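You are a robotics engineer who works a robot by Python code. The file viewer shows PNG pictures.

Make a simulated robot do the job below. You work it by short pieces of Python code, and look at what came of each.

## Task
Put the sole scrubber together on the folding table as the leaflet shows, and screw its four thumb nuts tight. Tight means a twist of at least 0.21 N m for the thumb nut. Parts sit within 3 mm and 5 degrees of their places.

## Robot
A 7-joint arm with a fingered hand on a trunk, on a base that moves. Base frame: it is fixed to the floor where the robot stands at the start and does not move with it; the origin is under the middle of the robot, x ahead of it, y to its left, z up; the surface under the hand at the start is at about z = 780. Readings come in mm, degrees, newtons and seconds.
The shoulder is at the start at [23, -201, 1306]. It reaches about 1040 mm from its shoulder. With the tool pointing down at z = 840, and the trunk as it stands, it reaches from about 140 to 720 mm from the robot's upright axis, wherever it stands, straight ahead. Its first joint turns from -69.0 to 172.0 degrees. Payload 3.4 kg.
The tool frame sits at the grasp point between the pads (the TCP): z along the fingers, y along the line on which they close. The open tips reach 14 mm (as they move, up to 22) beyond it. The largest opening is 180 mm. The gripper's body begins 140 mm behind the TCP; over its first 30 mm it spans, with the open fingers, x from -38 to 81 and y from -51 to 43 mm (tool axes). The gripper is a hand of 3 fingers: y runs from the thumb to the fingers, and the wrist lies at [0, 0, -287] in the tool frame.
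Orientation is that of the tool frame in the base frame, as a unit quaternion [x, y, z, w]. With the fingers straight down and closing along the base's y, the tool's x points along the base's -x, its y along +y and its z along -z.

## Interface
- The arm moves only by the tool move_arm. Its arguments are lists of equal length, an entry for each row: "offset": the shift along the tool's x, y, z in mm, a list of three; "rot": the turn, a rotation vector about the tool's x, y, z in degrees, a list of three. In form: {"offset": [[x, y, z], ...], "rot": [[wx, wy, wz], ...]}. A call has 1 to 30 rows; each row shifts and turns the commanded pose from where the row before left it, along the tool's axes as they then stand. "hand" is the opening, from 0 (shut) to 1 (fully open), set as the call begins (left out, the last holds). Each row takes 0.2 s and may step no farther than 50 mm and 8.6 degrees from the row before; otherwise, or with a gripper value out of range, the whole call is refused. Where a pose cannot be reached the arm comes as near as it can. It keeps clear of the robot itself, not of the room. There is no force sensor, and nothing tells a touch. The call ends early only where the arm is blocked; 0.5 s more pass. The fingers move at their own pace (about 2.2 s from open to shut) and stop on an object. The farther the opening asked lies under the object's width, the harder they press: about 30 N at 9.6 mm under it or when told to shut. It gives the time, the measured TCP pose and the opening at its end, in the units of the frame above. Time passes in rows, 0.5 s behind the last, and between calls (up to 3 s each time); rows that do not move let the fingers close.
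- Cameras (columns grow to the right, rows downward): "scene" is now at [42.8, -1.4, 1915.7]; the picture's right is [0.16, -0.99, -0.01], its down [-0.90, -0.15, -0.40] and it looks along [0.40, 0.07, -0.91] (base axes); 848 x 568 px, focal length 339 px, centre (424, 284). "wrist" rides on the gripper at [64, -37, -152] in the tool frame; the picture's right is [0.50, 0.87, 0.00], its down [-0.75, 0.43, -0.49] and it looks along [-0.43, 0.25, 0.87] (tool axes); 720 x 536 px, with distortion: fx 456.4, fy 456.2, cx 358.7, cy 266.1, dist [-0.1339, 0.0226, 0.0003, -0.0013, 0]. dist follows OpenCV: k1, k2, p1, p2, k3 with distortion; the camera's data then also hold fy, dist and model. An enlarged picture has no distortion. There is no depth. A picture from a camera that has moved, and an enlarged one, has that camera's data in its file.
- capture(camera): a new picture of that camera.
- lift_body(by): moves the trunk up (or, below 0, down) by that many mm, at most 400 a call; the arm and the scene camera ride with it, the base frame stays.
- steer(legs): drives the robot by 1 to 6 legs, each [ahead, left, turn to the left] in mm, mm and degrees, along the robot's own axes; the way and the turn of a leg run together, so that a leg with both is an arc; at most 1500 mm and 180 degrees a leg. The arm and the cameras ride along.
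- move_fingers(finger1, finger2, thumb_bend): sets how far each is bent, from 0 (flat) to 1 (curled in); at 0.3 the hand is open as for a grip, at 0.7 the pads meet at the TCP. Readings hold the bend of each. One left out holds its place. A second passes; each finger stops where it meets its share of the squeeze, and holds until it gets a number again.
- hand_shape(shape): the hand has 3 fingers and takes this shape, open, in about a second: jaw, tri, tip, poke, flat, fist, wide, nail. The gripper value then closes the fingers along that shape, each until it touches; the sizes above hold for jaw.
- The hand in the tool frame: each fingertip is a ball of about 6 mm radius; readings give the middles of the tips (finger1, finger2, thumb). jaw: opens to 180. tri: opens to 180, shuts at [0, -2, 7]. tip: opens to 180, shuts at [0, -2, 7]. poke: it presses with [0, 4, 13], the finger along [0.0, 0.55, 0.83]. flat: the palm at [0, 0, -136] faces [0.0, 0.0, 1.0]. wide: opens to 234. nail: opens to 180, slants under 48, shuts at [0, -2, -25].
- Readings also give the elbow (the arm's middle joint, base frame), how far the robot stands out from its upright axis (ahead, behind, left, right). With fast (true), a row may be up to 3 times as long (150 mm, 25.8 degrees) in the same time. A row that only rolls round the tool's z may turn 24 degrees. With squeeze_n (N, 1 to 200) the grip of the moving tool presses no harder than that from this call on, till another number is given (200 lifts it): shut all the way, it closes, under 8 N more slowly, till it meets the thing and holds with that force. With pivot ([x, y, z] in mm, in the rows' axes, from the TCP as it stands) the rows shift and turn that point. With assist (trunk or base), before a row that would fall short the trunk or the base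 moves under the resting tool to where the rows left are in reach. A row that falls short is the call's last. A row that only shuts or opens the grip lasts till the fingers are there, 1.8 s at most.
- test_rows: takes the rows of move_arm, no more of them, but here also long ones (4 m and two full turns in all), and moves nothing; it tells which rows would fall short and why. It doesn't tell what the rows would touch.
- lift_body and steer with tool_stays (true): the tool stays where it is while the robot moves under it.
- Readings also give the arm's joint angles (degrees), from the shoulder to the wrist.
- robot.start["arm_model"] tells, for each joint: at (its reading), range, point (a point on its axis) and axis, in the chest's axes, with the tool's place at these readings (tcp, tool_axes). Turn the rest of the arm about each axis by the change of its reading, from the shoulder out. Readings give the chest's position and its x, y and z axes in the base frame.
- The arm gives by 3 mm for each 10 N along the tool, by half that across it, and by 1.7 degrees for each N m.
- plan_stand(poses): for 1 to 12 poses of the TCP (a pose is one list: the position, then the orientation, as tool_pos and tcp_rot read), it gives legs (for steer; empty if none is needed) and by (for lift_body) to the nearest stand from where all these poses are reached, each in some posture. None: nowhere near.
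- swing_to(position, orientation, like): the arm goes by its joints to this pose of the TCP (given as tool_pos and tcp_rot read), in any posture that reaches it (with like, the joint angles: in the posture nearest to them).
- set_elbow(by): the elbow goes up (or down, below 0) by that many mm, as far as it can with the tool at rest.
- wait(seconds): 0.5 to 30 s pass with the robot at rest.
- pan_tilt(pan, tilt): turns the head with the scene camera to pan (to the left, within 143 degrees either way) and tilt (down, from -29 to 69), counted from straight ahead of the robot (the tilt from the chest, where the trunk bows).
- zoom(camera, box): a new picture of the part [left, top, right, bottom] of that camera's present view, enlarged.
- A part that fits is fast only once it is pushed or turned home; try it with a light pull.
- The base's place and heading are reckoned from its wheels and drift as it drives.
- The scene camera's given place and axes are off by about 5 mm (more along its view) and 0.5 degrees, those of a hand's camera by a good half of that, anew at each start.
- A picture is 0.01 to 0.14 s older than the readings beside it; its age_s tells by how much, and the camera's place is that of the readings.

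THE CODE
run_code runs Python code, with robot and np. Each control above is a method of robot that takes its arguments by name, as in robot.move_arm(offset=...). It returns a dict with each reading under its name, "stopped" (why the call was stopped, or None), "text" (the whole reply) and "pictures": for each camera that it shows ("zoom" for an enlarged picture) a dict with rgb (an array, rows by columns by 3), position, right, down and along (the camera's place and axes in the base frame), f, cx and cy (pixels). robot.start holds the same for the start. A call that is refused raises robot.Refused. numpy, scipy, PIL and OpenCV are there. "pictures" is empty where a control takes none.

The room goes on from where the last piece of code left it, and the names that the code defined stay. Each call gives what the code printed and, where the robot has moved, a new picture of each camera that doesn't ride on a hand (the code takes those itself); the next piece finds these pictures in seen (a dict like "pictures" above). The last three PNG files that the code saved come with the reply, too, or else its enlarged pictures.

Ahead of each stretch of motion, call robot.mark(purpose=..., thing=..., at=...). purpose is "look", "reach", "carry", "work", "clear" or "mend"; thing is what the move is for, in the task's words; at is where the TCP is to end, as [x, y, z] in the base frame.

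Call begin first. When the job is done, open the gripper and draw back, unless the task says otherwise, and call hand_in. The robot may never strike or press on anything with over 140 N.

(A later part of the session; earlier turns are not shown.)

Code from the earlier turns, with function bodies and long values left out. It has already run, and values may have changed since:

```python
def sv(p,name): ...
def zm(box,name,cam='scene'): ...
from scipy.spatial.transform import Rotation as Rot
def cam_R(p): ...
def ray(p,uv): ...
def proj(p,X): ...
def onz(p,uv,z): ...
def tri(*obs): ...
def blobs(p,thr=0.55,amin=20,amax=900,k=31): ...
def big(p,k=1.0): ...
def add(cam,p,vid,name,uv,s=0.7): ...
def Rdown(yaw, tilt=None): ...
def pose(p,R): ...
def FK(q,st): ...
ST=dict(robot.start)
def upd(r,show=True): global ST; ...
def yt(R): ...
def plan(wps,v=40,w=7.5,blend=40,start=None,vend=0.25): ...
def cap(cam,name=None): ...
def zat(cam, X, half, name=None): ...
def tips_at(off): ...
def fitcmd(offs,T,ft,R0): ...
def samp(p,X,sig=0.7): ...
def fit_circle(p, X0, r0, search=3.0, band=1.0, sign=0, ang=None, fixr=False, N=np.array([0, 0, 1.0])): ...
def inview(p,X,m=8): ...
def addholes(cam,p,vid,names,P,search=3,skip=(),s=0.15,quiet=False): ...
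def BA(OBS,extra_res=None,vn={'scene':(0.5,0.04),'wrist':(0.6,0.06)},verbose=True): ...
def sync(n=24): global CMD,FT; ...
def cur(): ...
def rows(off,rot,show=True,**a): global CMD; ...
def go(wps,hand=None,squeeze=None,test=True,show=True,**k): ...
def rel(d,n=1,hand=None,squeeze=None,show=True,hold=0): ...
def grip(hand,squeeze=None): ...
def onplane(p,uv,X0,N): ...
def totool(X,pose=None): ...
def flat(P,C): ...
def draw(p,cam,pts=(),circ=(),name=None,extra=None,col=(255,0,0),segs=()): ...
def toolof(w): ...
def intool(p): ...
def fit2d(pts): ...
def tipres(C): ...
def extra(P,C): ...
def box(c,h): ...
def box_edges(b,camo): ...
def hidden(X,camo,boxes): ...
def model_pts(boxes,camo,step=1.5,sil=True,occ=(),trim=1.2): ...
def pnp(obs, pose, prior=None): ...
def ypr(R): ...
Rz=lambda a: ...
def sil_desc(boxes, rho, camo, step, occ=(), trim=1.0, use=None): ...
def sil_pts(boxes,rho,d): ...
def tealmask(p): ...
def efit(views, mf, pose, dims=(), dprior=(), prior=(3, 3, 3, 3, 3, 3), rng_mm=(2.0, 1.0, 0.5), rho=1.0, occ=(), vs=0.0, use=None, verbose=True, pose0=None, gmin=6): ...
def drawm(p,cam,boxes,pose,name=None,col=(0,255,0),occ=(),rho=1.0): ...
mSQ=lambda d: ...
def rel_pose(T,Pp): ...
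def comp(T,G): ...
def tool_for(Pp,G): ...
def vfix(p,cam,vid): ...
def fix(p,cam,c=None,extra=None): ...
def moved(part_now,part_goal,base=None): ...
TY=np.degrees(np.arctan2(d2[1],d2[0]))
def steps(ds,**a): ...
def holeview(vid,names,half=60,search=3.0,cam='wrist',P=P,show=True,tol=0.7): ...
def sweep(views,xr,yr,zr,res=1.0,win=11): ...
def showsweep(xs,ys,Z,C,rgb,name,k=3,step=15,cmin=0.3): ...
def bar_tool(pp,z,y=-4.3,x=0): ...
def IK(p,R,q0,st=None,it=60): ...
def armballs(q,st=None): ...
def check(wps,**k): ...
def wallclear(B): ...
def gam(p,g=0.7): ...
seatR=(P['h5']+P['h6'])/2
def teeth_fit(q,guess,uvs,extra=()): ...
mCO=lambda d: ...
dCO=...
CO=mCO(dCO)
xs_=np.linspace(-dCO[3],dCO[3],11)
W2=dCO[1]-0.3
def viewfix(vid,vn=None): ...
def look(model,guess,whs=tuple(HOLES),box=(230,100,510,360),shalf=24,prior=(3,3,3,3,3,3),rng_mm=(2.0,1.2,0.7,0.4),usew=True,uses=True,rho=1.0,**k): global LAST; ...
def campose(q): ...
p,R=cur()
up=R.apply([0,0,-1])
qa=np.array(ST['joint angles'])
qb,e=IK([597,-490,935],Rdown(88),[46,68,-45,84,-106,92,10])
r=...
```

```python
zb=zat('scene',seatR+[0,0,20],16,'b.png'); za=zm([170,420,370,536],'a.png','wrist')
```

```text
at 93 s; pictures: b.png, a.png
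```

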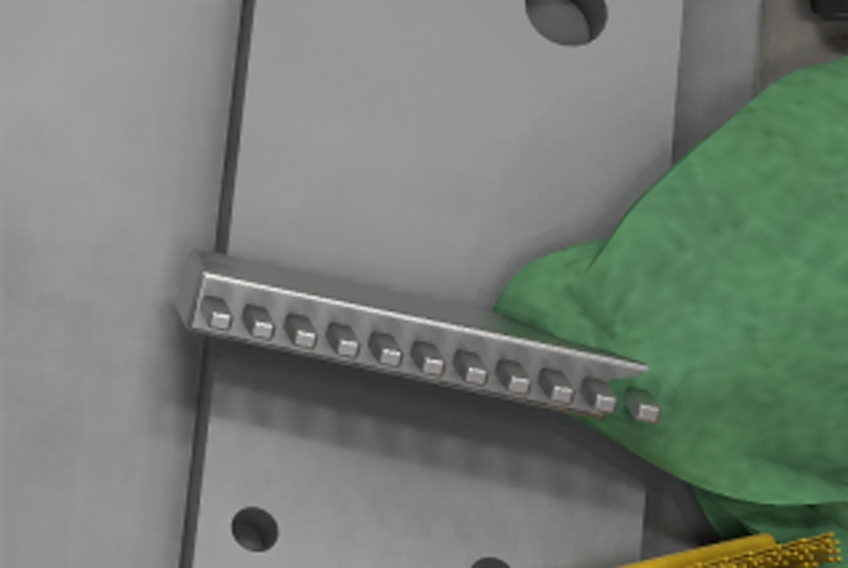

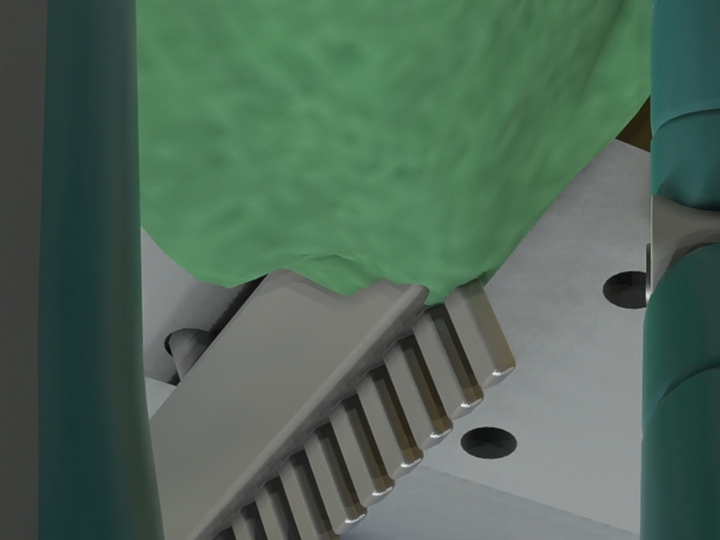

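```python
steps([[2,0,5],[6,0,5],[7,0,3],[7,-1,1],[4,-1,0]])
zb=zat('scene',seatR+[0,0,20],16,'b.png'); zc=zat('scene',[600,-450,830],55,'c.png'); w=cap('wrist','a.png')
```

```text
t 94.9 stop None pos [623.4, -497.6, 816.9] yaw/tilt (87.89, [0.08, 0.08, 0.0]) gap 7.7 bend [0.68, 0.68, 0.69] 
  tips [[9.1, 6.8, 6.9], [-8.6, 4.0, 6.4], [-0.1, -7.1, 6.0]] 
  q [40.1, 64.0, -45.9, 72.2, -108.2, 80.9, 3.5] elb [270.5, -537.3, 1171.3] base [109.6, -2.3, -0.2] chest [118.8, -7.9, 1305.4]
  cmd [ 623. -499.  816.] (88.0, [0.0, 0.0, 0.0]) meas-cmd [0.4 1.4 0.9] [ 0.08  0.08 -0.11]
at 96 s; pictures: scene, b.png, c.png, a.png
```

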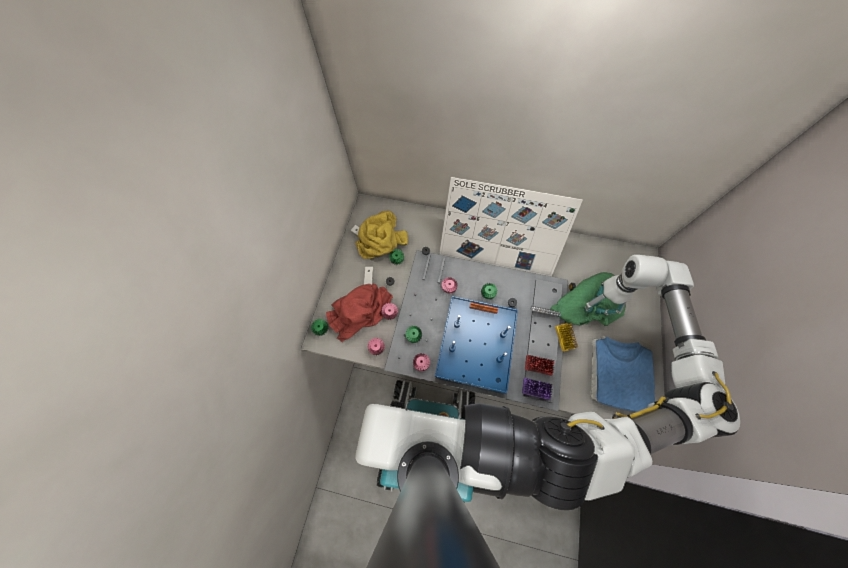

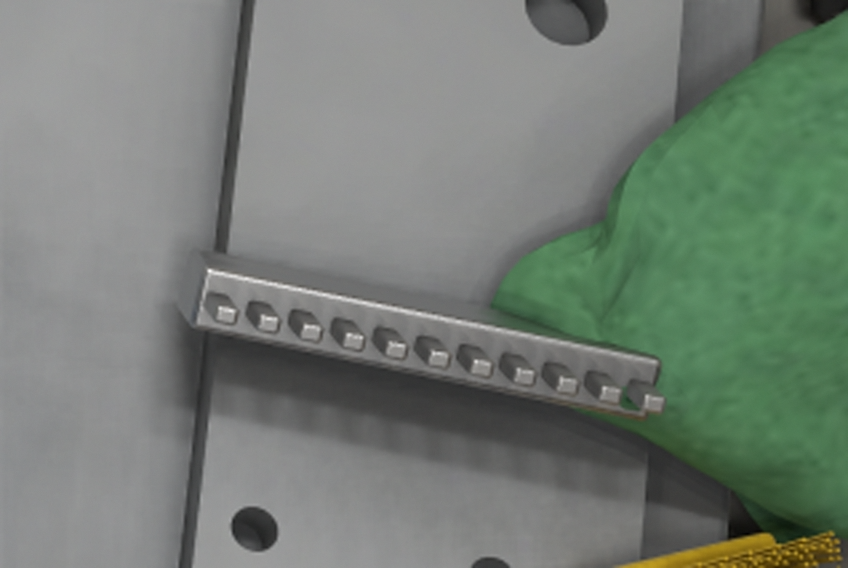

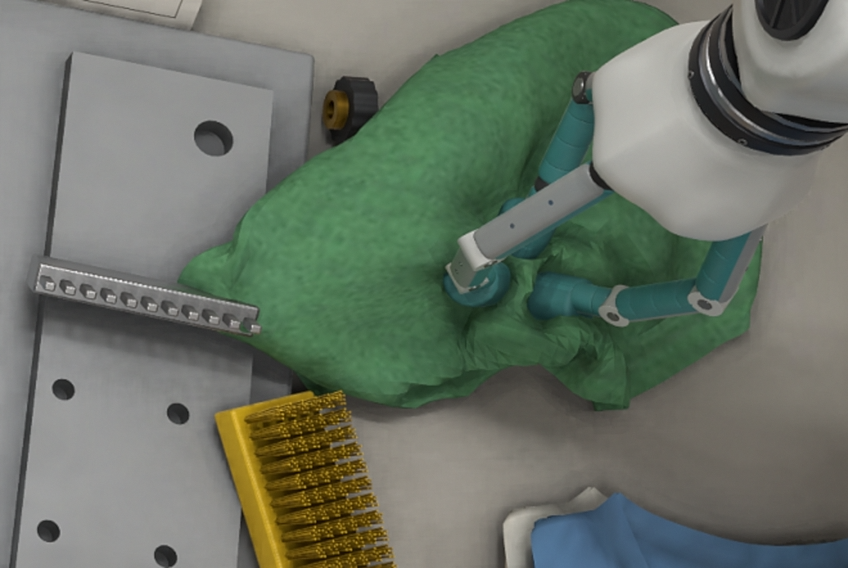

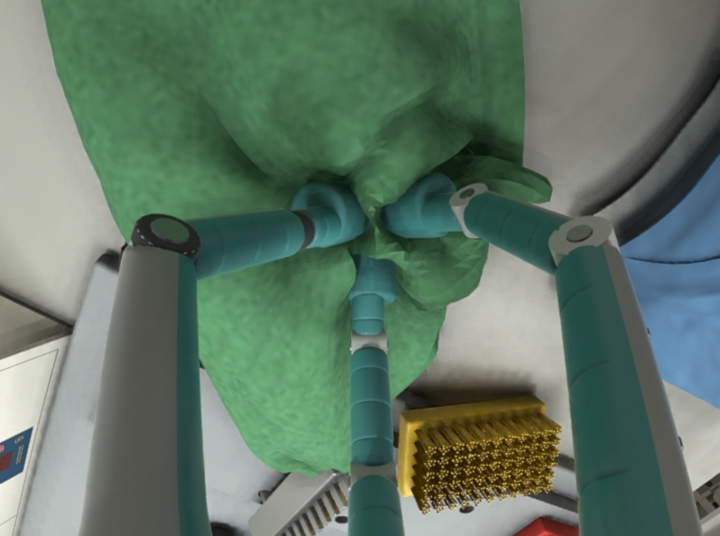

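```python
steps([[-1,-3,0],[-1,-4,0],[-1,-4,0]])
def combview():
    zb=zat('scene',seatR+[0,-15,20],18,'b.png'); w=cap('wrist','a.png'); za=zat('wrist',seatR+[0,-10,10],100,'c.png')
combview()
```

```text
t 97.1 stop None pos [619.5, -510.0, 815.0] yaw/tilt (87.89, [0.24, 0.08, 0.0]) gap 7.7 bend [0.68, 0.69, 0.69] 
  tips [[9.1, 6.8, 6.9], [-8.6, 4.0, 6.4], [-0.1, -7.1, 6.0]] 
  q [39.5, 64.8, -45.7, 71.4, -107.5, 80.3, 2.0] elb [267.8, -539.1, 1177.2] base [109.6, -2.3, -0.2] chest [118.8, -7.8, 1305.4]
  cmd [ 620. -510.  816.] (88.0, [0.0, 0.0, 0.0]) meas-cmd [-0.5  0.  -1. ] [ 0.24  0.08 -0.11]
at 98 s; pictures: scene, b.png, a.png, c.png
```

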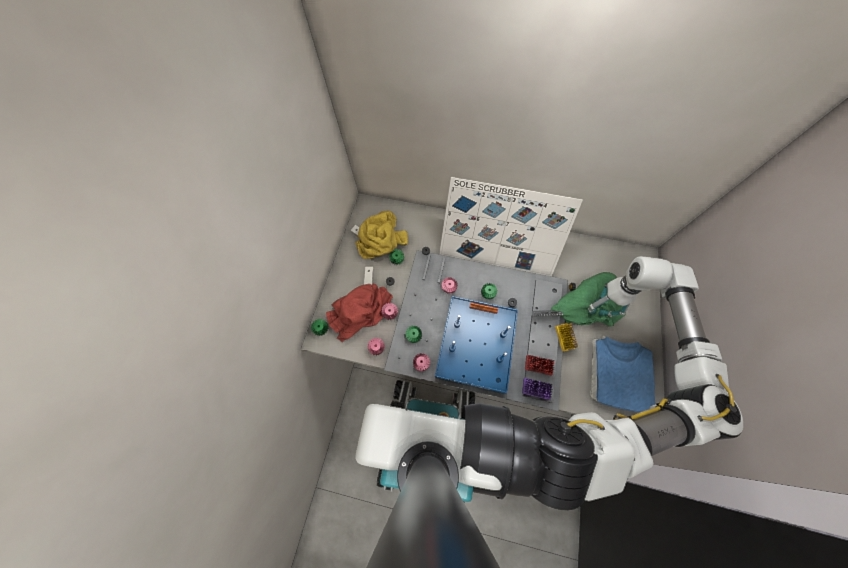

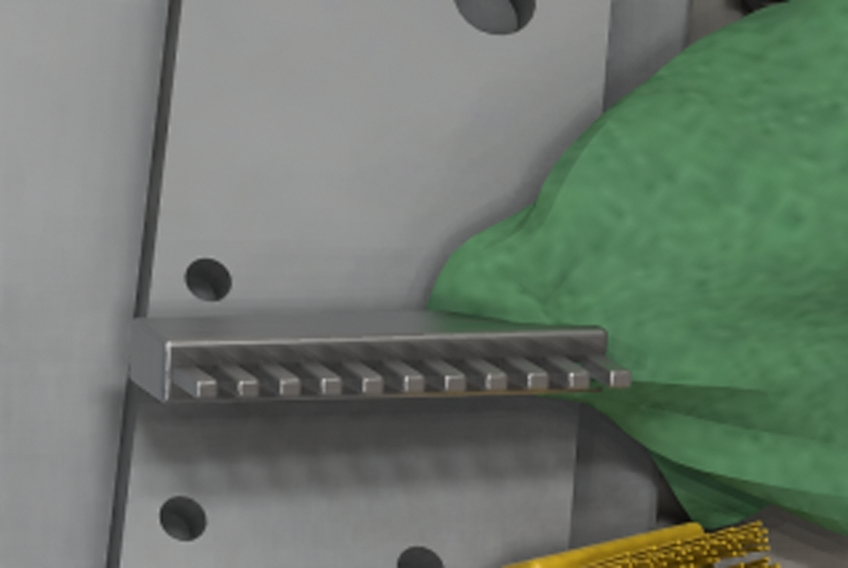

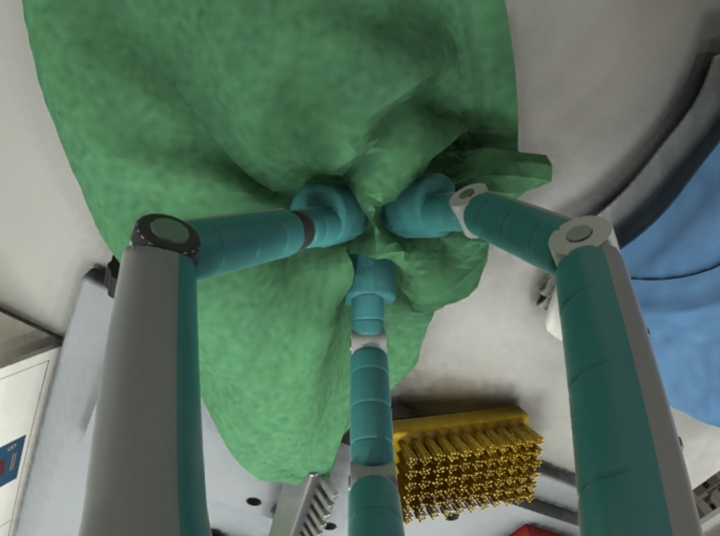

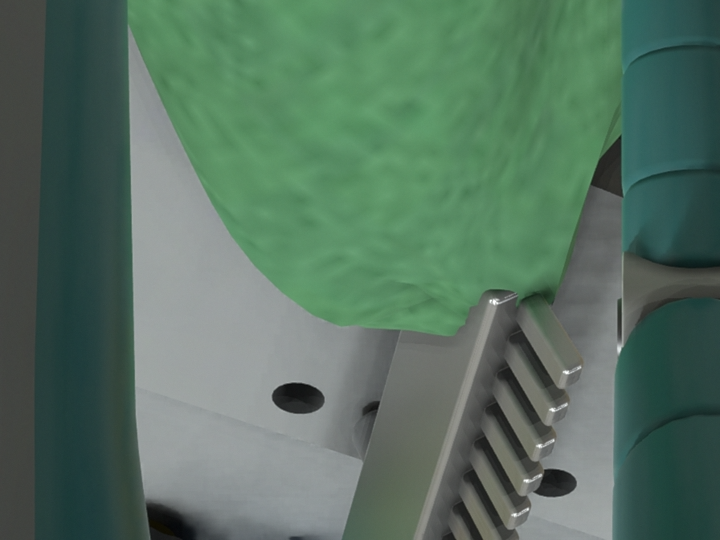

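```python
look(None,(seatR+[0,-15,0],Rz(TY-90)),whs=('h3','h5','h1'),box=(230,400,410,536),shalf=18)
```

```text
w13 ['h5'] [ 0.15 -0.6   0.34 -0.06 -0.02 -0.  ] maxres 0.0
s13 18 [ 0.11  0.06  0.04 -0.01  0.01 -0.01] maxres 0.8
at 98 s; pictures: a.png, b.png
```

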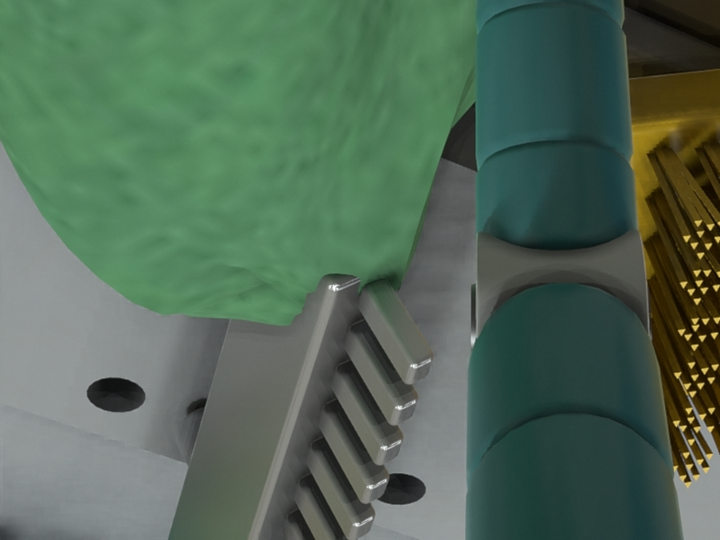

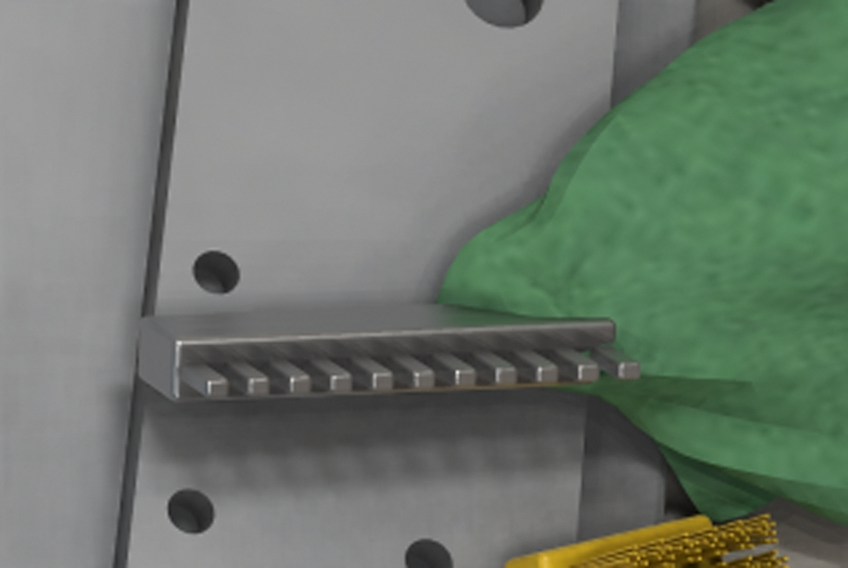

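```python
ts=[(214,386),(257,385),(299,384),(340,382),(381,380),(423,379),(464,377),(505,375),(547,373),(588,371),(629,369)]
g=(seatR+[-10,-8,8],Rot.from_rotvec(np.radians([0,-50,0]))*Rz(-82))
p4=pnp([(LAST['qs'],None,[x,0,dCO[2]],uv,2) for x,uv in zip(xs_,ts)]+[(LAST['qs'],None,m,uv,2.5) for m,uv in (([-47.5,W2,19.7],(177,343)),([-47.5,-W2,19.7],(177,398)),([47.5,W2,19.7],(614,321)),([-47.5,W2,0.3],(141,318)),([-47.5,-W2,0.3],(139,372)))]
   +[(LAST['q'],None,[xs_[10-i],0,dCO[2]],uv,3) for i,uv in enumerate([(420,369),(406,409),(391,449),(377,488),(363,526)])]+[(LAST['q'],None,[47.5,W2,19.7],(337,287),4)],g)
print(p4[0],p4[1].as_matrix()); print('pegs',p4[0]+p4[1].apply([-25,0,-4]),p4[0]+p4[1].apply([25,0,-4]),'near bottom edge',p4[0]+p4[1].apply([-48,-6.4,0]),p4[0]+p4[1].apply([48,-6.4,0]))
drawm(LAST['q'],None,CO,p4,'a.png',rho=.7);drawm(LAST['qs'],None,CO,p4,'b.png',rho=.7);
```

```text
pnp res [ 0.8  0.8  0.1  0.4 -0.1 -0.   0.1  0.1  0.4  0.2  0.1 -0.2  0.3 -0.1  0.5  0.1  0.1  0.2  0.3  0.3  0.4  0.4 -1.5 -0.7 -2.2 -0.4  0.3  0.6 -0.8
 -0.2 -0.7  0.2  0.1  0.3 -0.3  0.5 -0.3  0.3 -0.4  0.  -0.4 -0.4 -0.7 -2.1]
[ 579.45 -335.4   809.18] [[ 0.22  0.82 -0.53]
 [-0.98  0.15 -0.16]
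 [-0.05  0.55  0.83]]
pegs [ 576.2  -310.38  807.07] [ 586.96 -359.15  804.65] near bottom edge [ 563.89 -289.56  807.96] [ 584.54 -383.2   803.31]
at 98 s; pictures: a.png, b.png
```

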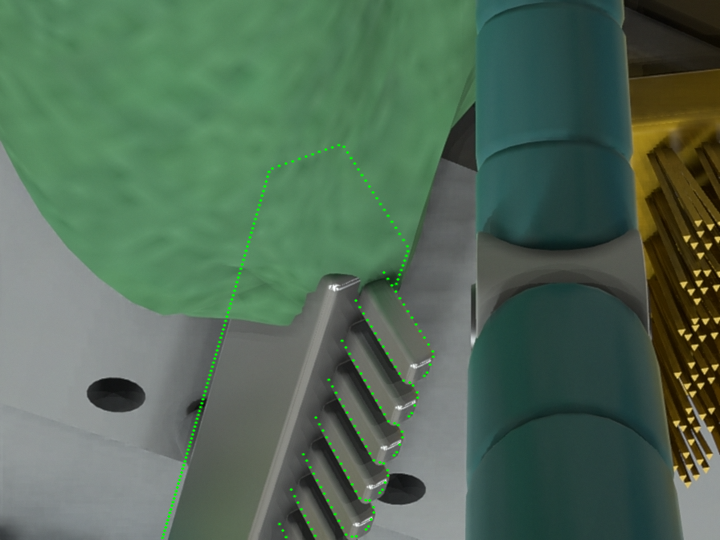

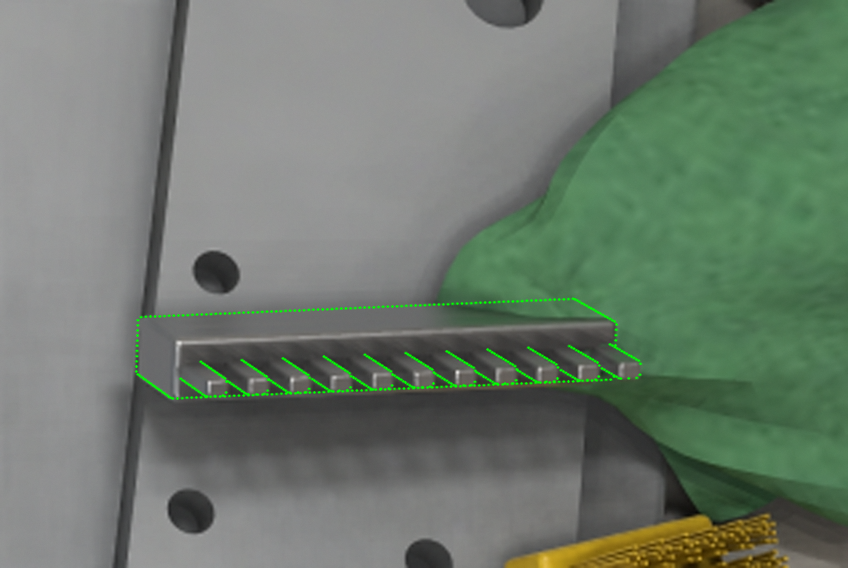

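```python
robot.mark(purpose='clear',thing='green shirt',at=[600,-430,900])
rel([0,2,0],1,hand=0.17,hold=1,show=False)
go([(CMD[0]+[0,0,55],Rdown(88)),(np.array([590,-420,905.]),Rdown(55))],v=28,blend=20)
zb=zat('scene',seatR+[0,-15,20],18,'b.png'); w=cap('wrist','a.png'); zc=zat('scene',[600,-450,830],55,'c.png')
```

```text
t 102.0 stop None pos [590.1, -420.5, 903.8] yaw/tilt (55.13, [0.2, 0.11, 0.0]) gap 31.1 bend [0.63, 0.63, 0.63] 
  tips [[18.8, 10.9, 7.3], [-18.6, 11.3, 8.5], [0.6, -21.6, 7.1]] 
  q [41.3, 68.6, -42.7, 92.7, -106.2, 90.8, 51.7] elb [256.4, -549.8, 1198.9] base [109.5, -2.3, -0.2] chest [118.7, -8.1, 1305.4]
  cmd [ 590. -420.  905.] (55.0, [0.0, 0.0, 0.0]) meas-cmd [ 0.1 -0.5 -1.2] [0.2  0.11 0.13]
at 102 s; pictures: scene, b.png, a.png, c.png
```

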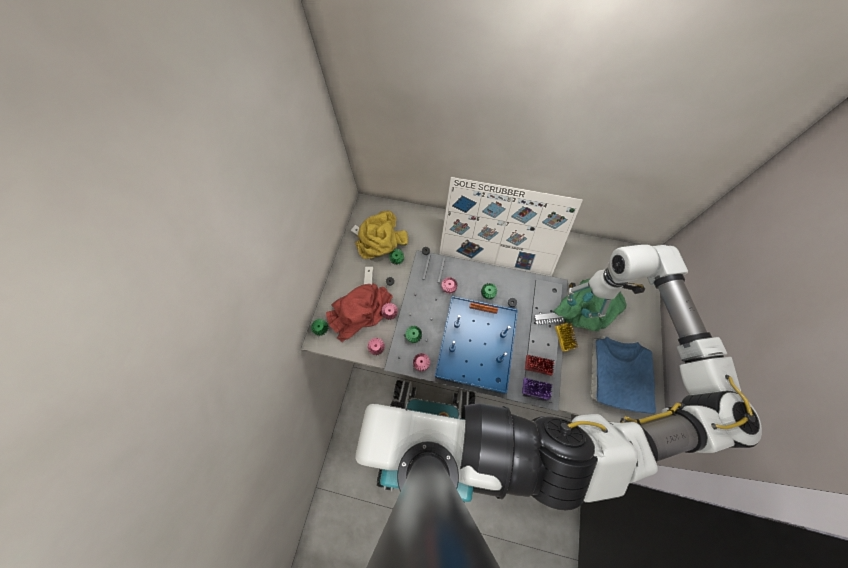

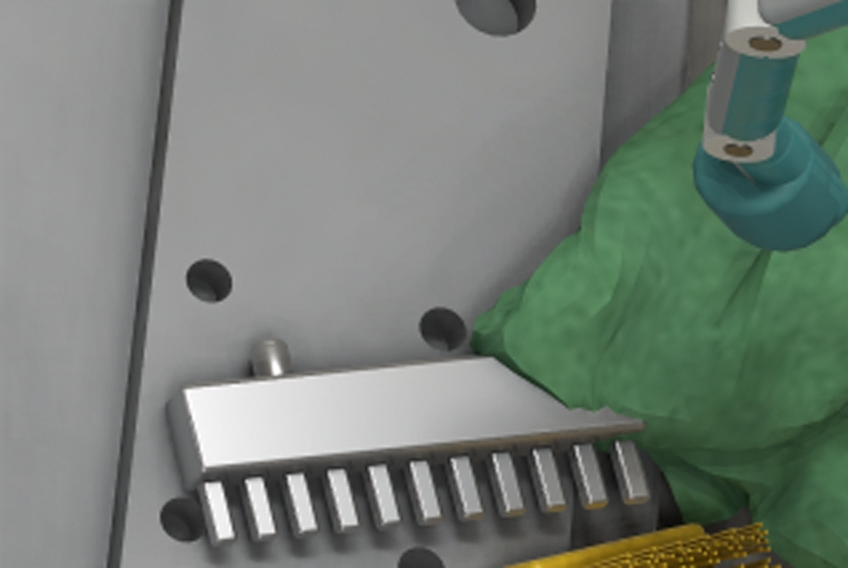

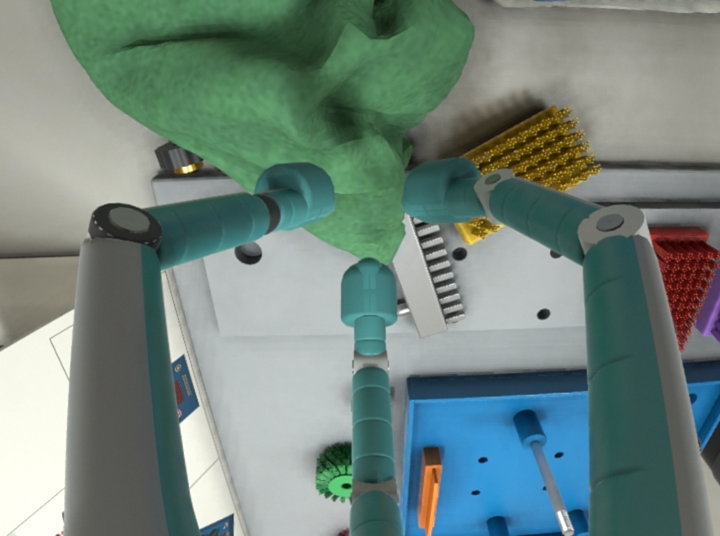

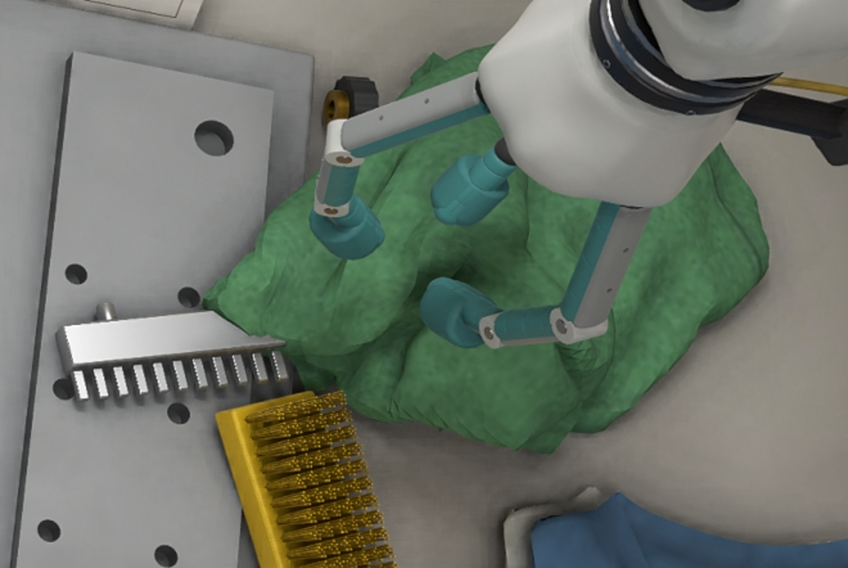

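```python
look(None,(seatR+[-25,-20,-5],Rz(TY-90)),whs=('h1','h2','h5','h3'),box=(340,190,520,350),shalf=18)
```

```text
w14 ['h1'] [-0.74 -0.29  0.31 -0.03  0.07  0.  ] maxres 0.0
s14 19 [-0.21  0.01  0.15 -0.   -0.   -0.01] maxres 0.7
at 102 s; pictures: a.png, b.png
```

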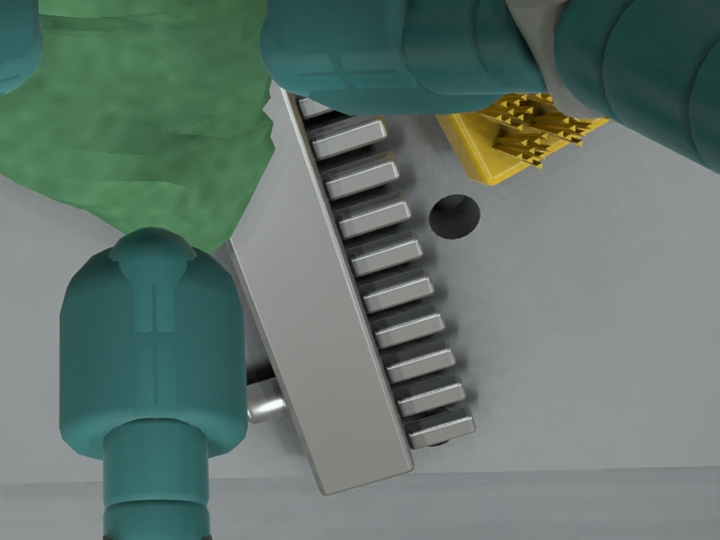

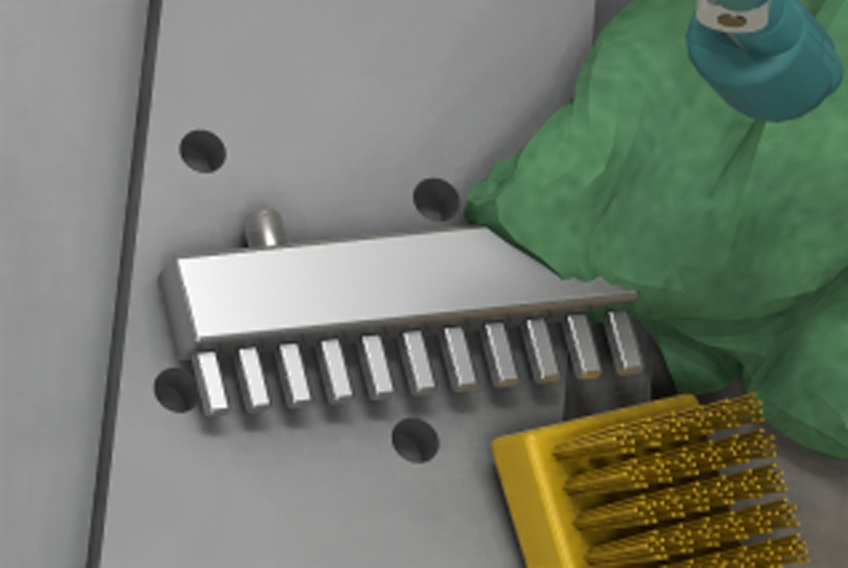

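```python
g=(seatR+[-18,-15,6.4],Rz(15)*Rot.from_rotvec(np.radians([0,-90,0]))*Rz(-90))
p5=pnp([(LAST['qs'],None,m,uv,2.5) for m,uv in (([-47.6,W2,19.7],(197,340)),([47.6,W2,19.7],(638,294)),([-47.6,W2,0.3],(178,258)),([-44,1.9,34.6],(217,410)),([44,1.9,34.6],(631,368)))]
   +[(LAST['q'],None,m,uv,3) for m,uv in (([-47.6,W2,19.7],(413,472)),([-47.6,W2,0.3],(324,495)),([-44,1.9,34.6],(474,426)))],g)
print(p5[0],p5[1].as_matrix())
a=p5[1].apply([1,0,0]); a[2]=0; a/=np.linalg.norm(a); yawP=np.degrees(np.arctan2(-a[0],a[1]))%360; print(yawP)
pin=p5[0]+p5[1].apply([48,0,5])+a*40; print(pin)
Rp=Rdown(yawP)
wp=[(np.array([595,-430,905.]),Rdown(125)),(np.r_[pin[:2],880],Rp)]
check(wp,v=30,w=8.3)
robot.mark(purpose='mend',thing='green shirt on the comb',at=[float(pin[0]),float(pin[1]),801])
go(wp,v=30,w=8.3,hand=0.36)
r=upd(robot.move_fingers(thumb_bend=0.03))
w=cap('wrist','a.png'); zc=zat('scene',[600,-400,850],55,'c.png')
```

```text
pnp res [-0.4  0.1 -0.2  0.  -1.3 -2.1  2.5  0.7  0.4  0.4 -0.  -0.2 -1.2  1.3  0.7 -0.7]
[ 575.13 -344.19  810.46] [[ 0.27 -0.01 -0.96]
 [-0.96 -0.01 -0.26]
 [-0.01  1.   -0.01]]
195.3730265681036
[ 593.64 -430.37  809.83]
rows 20 q end [  45.   70.  -51.   90. -105.   85.  -90.] err 0.0 clear {'right': (88, 'elbow'), 'left': (724, 'upper'), 'far': (241, 'cam'), 'table': (223, 'hand')} | every row is in reach
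t 106.4 stop None pos [594.9, -431.1, 879.2] yaw/tilt (-164.49, [0.08, 0.24, 0.0]) gap 64.6 bend [0.56, 0.56, 0.55] 
  tips [[32.3, 18.4, 7.5], [-33.0, 18.9, 8.0], [-0.3, -39.3, 7.2]] 
  q [44.8, 69.2, -50.3, 89.4, -105.0, 85.9, -90.1] elb [262.2, -552.8, 1205.7] base [109.5, -2.3, -0.2] chest [118.8, -8.1, 1305.4]
  cmd [ 593.64 -430.37  880.  ] (-164.63, [0.0, 0.0, 0.0]) meas-cmd [ 1.26 -0.73 -0.8 ] [0.08 0.24 0.14]
t 107.8 stop None pos [594.4, -431.2, 879.2] yaw/tilt (-164.6, [0.08, 0.24, 0.0]) gap 104.9 bend [0.56, 0.56, 0.37] 
  tips [[32.3, 18.4, 7.5], [-33.0, 18.9, 8.0], [0.3, -96.2, 2.3]] 
  q [44.7, 69.2, -50.3, 89.5, -105.0, 85.9, -90.1] elb [262.2, -552.8, 1205.7] base [109.6, -2.3, -0.2] chest [118.8, -8.1, 1305.4]
at 108 s; pictures: scene, a.png, c.png
```

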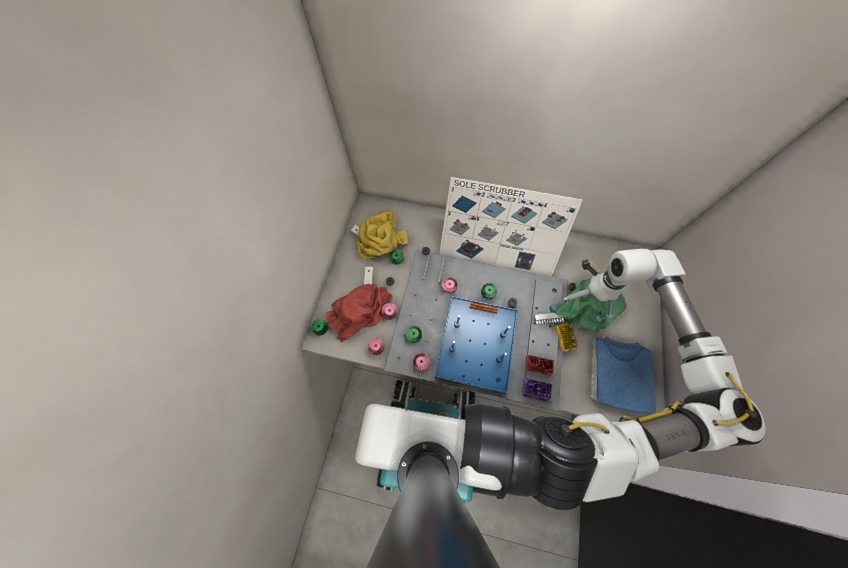

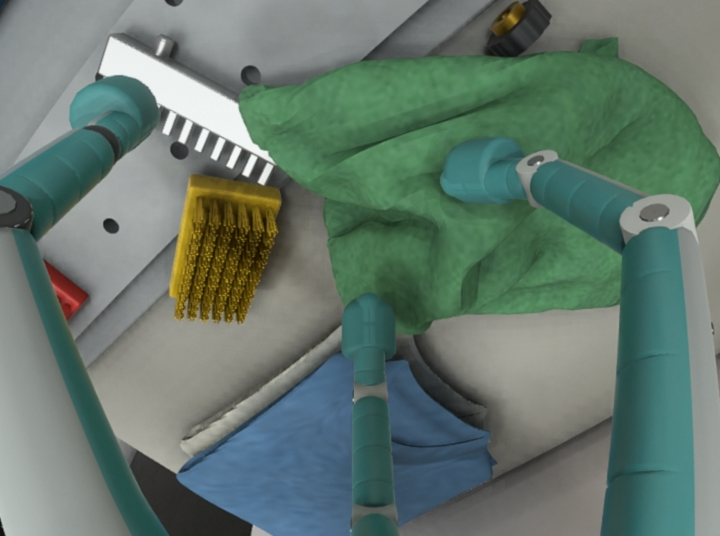

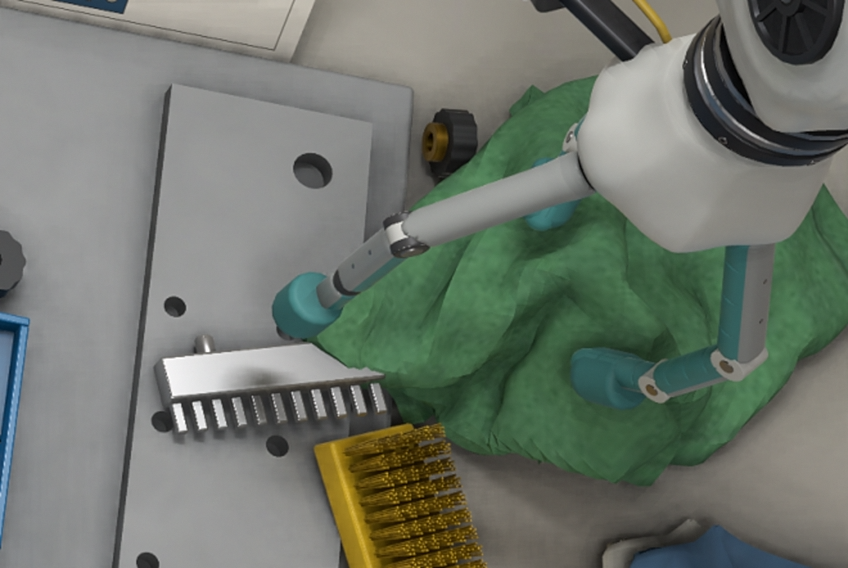

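```python
sync(); r=robot.capture(camera='wrist'); print({k:v for k,v in r.items() if k!='pictures'}); sv(r['pictures']['wrist'],'a.png')
```

```text
CMD [ 593.42 -430.33  879.84] (-164.59, [0.0, 0.0, 0.0]) res 0.29 FT [[33.1, 19.0, 7.0], [-33.0, 18.9, 7.9], [-0.0, -95.9, 2.0]]
{'stopped': None, 'text': 'taken', 'taken': ''}
at 108 s; pictures: scene, a.png
```

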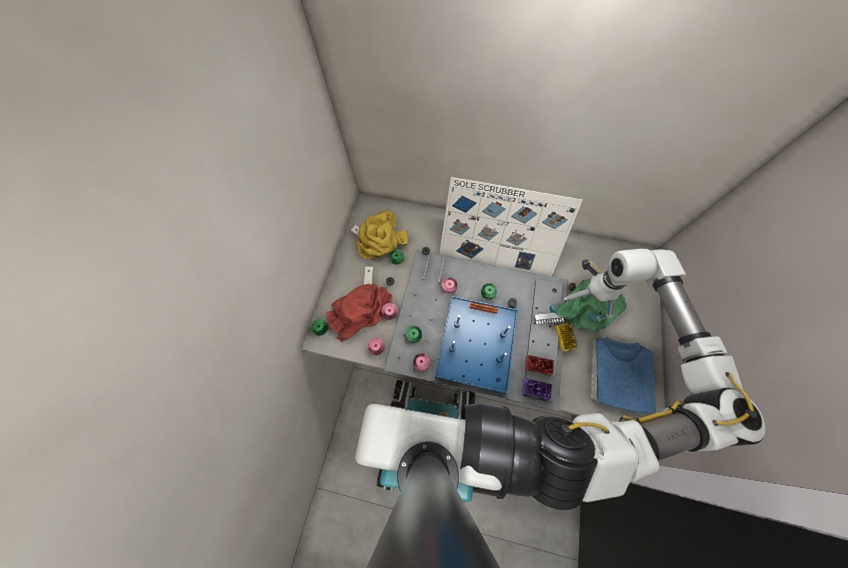

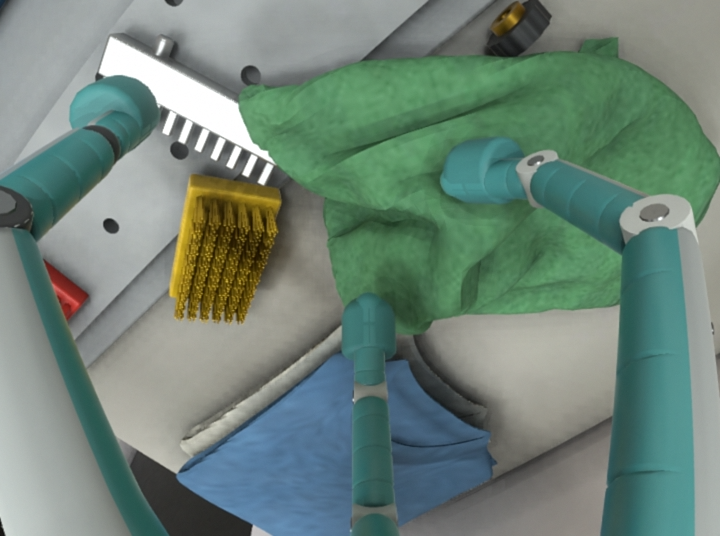

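```python
go([(np.r_[pin[:2],845],Rp)],v=10)
w=cap('wrist','a.png')
```

```text
t 109.7 stop None pos [592.2, -430.5, 844.7] yaw/tilt (-164.6, [0.08, 0.24, 0.0]) gap 141.0 bend [0.56, 0.56, 0.07] 
  tips [[32.3, 18.4, 7.5], [-33.0, 18.9, 8.0], [0.0, -132.4, -11.1]] 
  q [42.4, 67.9, -51.4, 87.4, -106.4, 82.3, -90.7] elb [264.8, -548.0, 1195.0] base [109.6, -2.3, -0.2] chest [118.8, -8.1, 1305.4]
  cmd [ 593.64 -430.37  845.  ] (-164.63, [0.0, 0.0, 0.0]) meas-cmd [-1.44 -0.13 -0.3 ] [0.08 0.24 0.03]
at 110 s; pictures: scene, a.png
```

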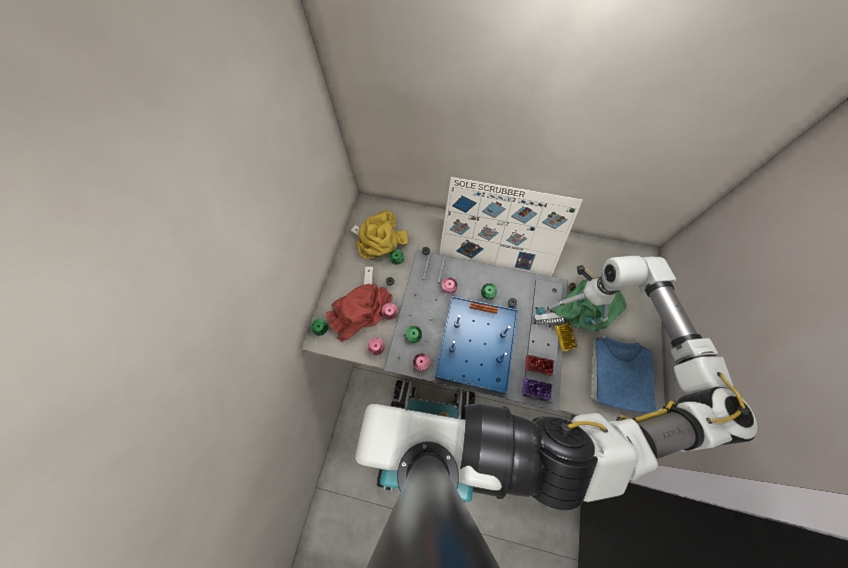

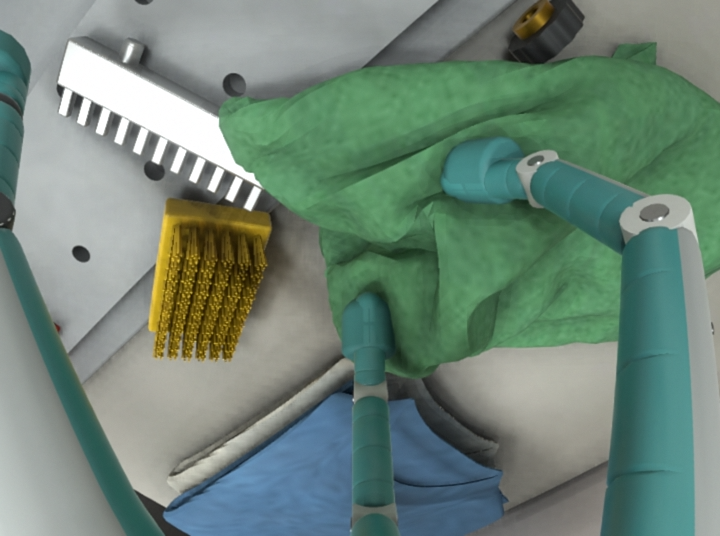

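```python
def tiltx(R,a): return R*Rot.from_rotvec(np.radians([a,0,0]))
R7=tiltx(Rp,7); print(R7.apply([0,-135,-12]))
go([(np.r_[pin[:2],803.5],R7)],v=16,vend=0.15,squeeze=25)
r=upd(robot.move_fingers(finger1=0.73,finger2=0.73))
r=upd(robot.wait(seconds=1.5))
w=cap('wrist','a.png'); zc=zat('scene',[600,-400,830],45,'c.png')
```

```text
[-35.13 127.79  28.36]
t 114.6 stop None pos [593.3, -428.9, 805.0] yaw/tilt (-164.57, [6.85, 1.51, 0.0]) gap 141.4 bend [0.57, 0.56, 0.06] 
  tips [[31.8, 17.7, 6.2], [-33.0, 18.9, 8.0], [0.1, -134.0, -13.4]] 
  q [39.0, 65.6, -51.0, 78.8, -100.3, 77.7, -98.8] elb [261.3, -541.2, 1178.8] base [109.6, -2.3, -0.2] chest [117.3, -7.4, 1307.8]
  cmd [ 593.64 -430.37  803.5 ] (-164.63, [6.75, 1.86, 0.0]) meas-cmd [-0.34  1.47  1.5 ] [ 0.11 -0.35  0.04]
t 116.0 stop None pos [594.2, -431.8, 804.9] yaw/tilt (-164.68, [6.83, 1.73, 0.0]) gap 123.5 bend [0.68, 0.68, 0.06] 
  tips [[12.5, 2.6, 5.7], [-10.6, 2.0, 6.1], [0.1, -134.0, -13.4]] 
  q [39.0, 65.6, -51.0, 78.6, -100.3, 77.8, -98.9] elb [262.0, -544.5, 1173.9] base [109.6, -2.4, -0.2] chest [118.0, -9.6, 1305.5]
t 117.5 stop None pos [594.3, -431.8, 805.0] yaw/tilt (-164.68, [6.83, 1.73, 0.0]) gap 123.4 bend [0.68, 0.68, 0.06] 
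  tips [[11.5, 2.0, 6.7], [-10.6, 2.0, 6.1], [0.1, -134.0, -13.4]] 
  q [39.0, 65.6, -51.0, 78.6, -100.3, 77.8, -98.9] elb [265.1, -541.9, 1176.4] base [109.6, -2.3, -0.2] chest [118.0, -9.8, 1305.5]
at 118 s; pictures: scene, a.png, c.png
```

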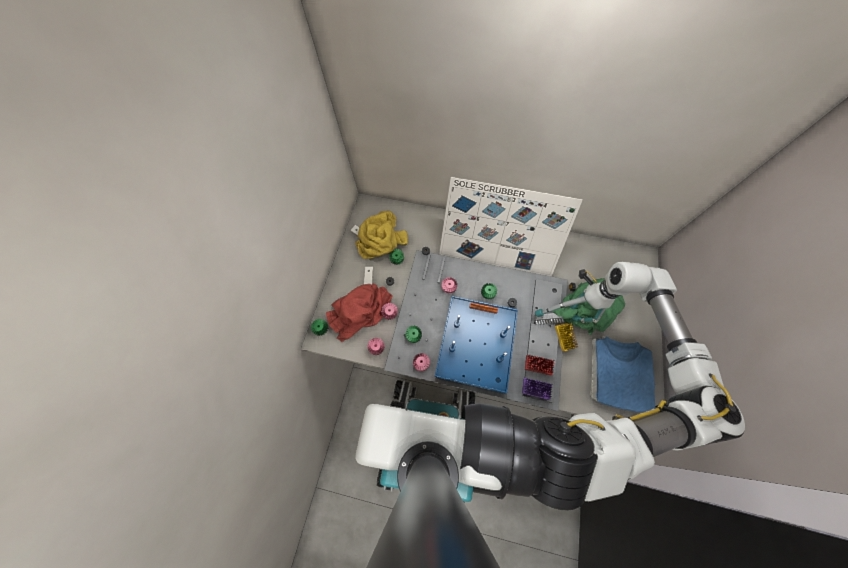

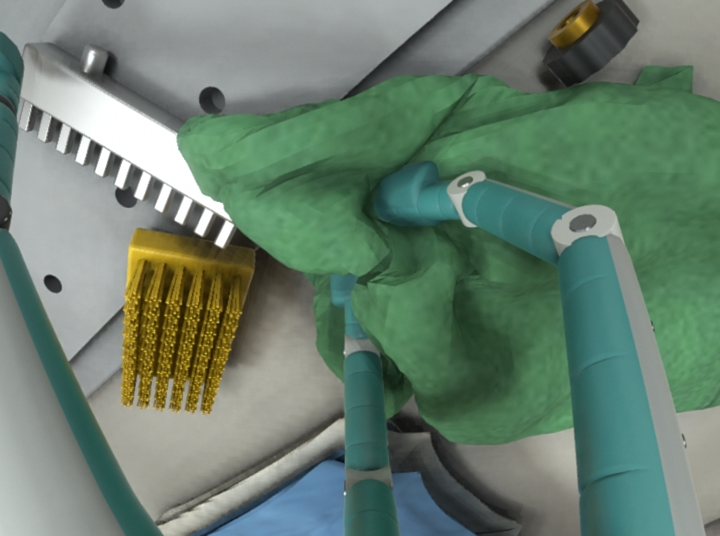

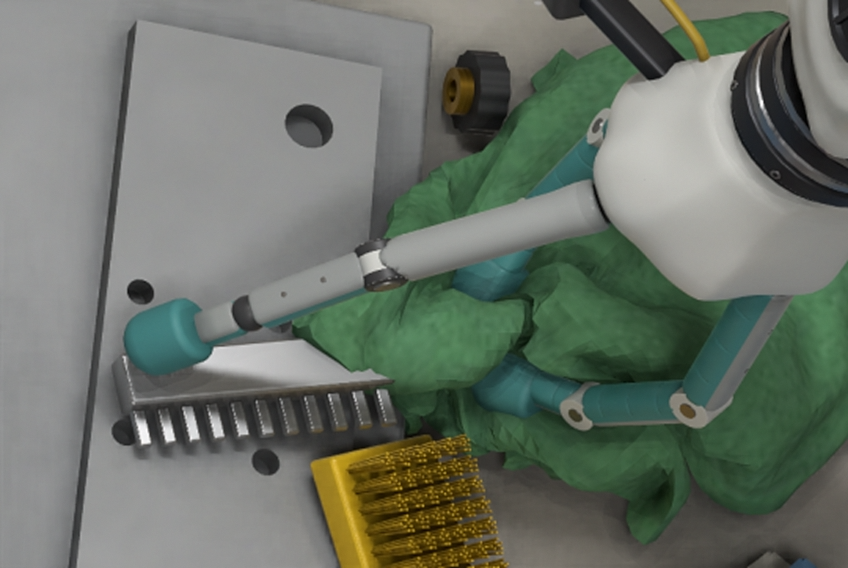

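```python
tgt=p5[0]+p5[1].apply([11,6.4,11]); print(tgt)
pp=np.r_[pin[:2],0]+a*2; d=tgt[:2]-pp[:2]; rT=np.linalg.norm(d); yawP2=np.degrees(np.arctan2(d[0],-d[1]))%360; print(rT,yawP2)
Rq=tiltx(Rdown(yawP2),0)
go([(np.r_[pp[:2],842],Rq)],v=14,w=4)
bt=0.7-(rT+1-6)/225; print(bt)
r=upd(robot.move_fingers(thumb_bend=float(bt)))
r=upd(robot.wait(seconds=1.0))
w=cap('wrist','a.png'); zc=zat('scene',[590,-380,830],35,'c.png')
```

```text
[ 567.4  -357.81  816.62]
79.15368080467744 199.76590980259917
t 119.1 stop None pos [594.4, -432.2, 842.4] yaw/tilt (-160.42, [0.07, 0.25, 0.0]) gap 122.1 bend [0.68, 0.69, 0.06] 
  tips [[10.1, 1.1, 5.6], [-10.2, 0.2, 6.3], [0.1, -134.0, -13.4]] 
  q [42.4, 67.8, -51.7, 86.9, -106.3, 81.8, -95.2] elb [263.3, -546.7, 1195.6] base [109.6, -2.3, -0.2] chest [118.4, -9.5, 1305.5]
  cmd [ 594.17 -432.3   842.  ] (-160.23, [0.0, 0.0, 0.0]) meas-cmd [0.23 0.1  0.4 ] [ 0.07  0.25 -0.18]
0.3704280853125447
t 120.6 stop None pos [594.6, -432.1, 842.4] yaw/tilt (-160.42, [0.07, 0.25, 0.0]) gap 68.0 bend [0.68, 0.69, 0.38] 
  tips [[10.1, 1.1, 5.6], [-10.2, 0.2, 6.3], [-0.1, -81.5, 6.7]] 
  q [42.4, 67.8, -51.7, 86.9, -106.3, 81.8, -95.2] elb [263.3, -546.7, 1195.6] base [109.6, -2.3, -0.2] chest [118.4, -9.6, 1305.5]
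t 121.6 stop None pos [594.6, -432.1, 842.5] yaw/tilt (-160.42, [0.07, 0.25, 0.0]) gap 68.1 bend [0.68, 0.69, 0.38] 
  tips [[10.1, 1.1, 5.6], [-10.2, 0.2, 6.3], [-0.1, -81.5, 6.7]] 
  q [42.4, 67.8, -51.7, 86.9, -106.3, 81.8, -95.2] elb [263.3, -546.7, 1195.6] base [109.6, -2.3, -0.2] chest [118.4, -9.6, 1305.5]
at 122 s; pictures: scene, a.png, c.png
```

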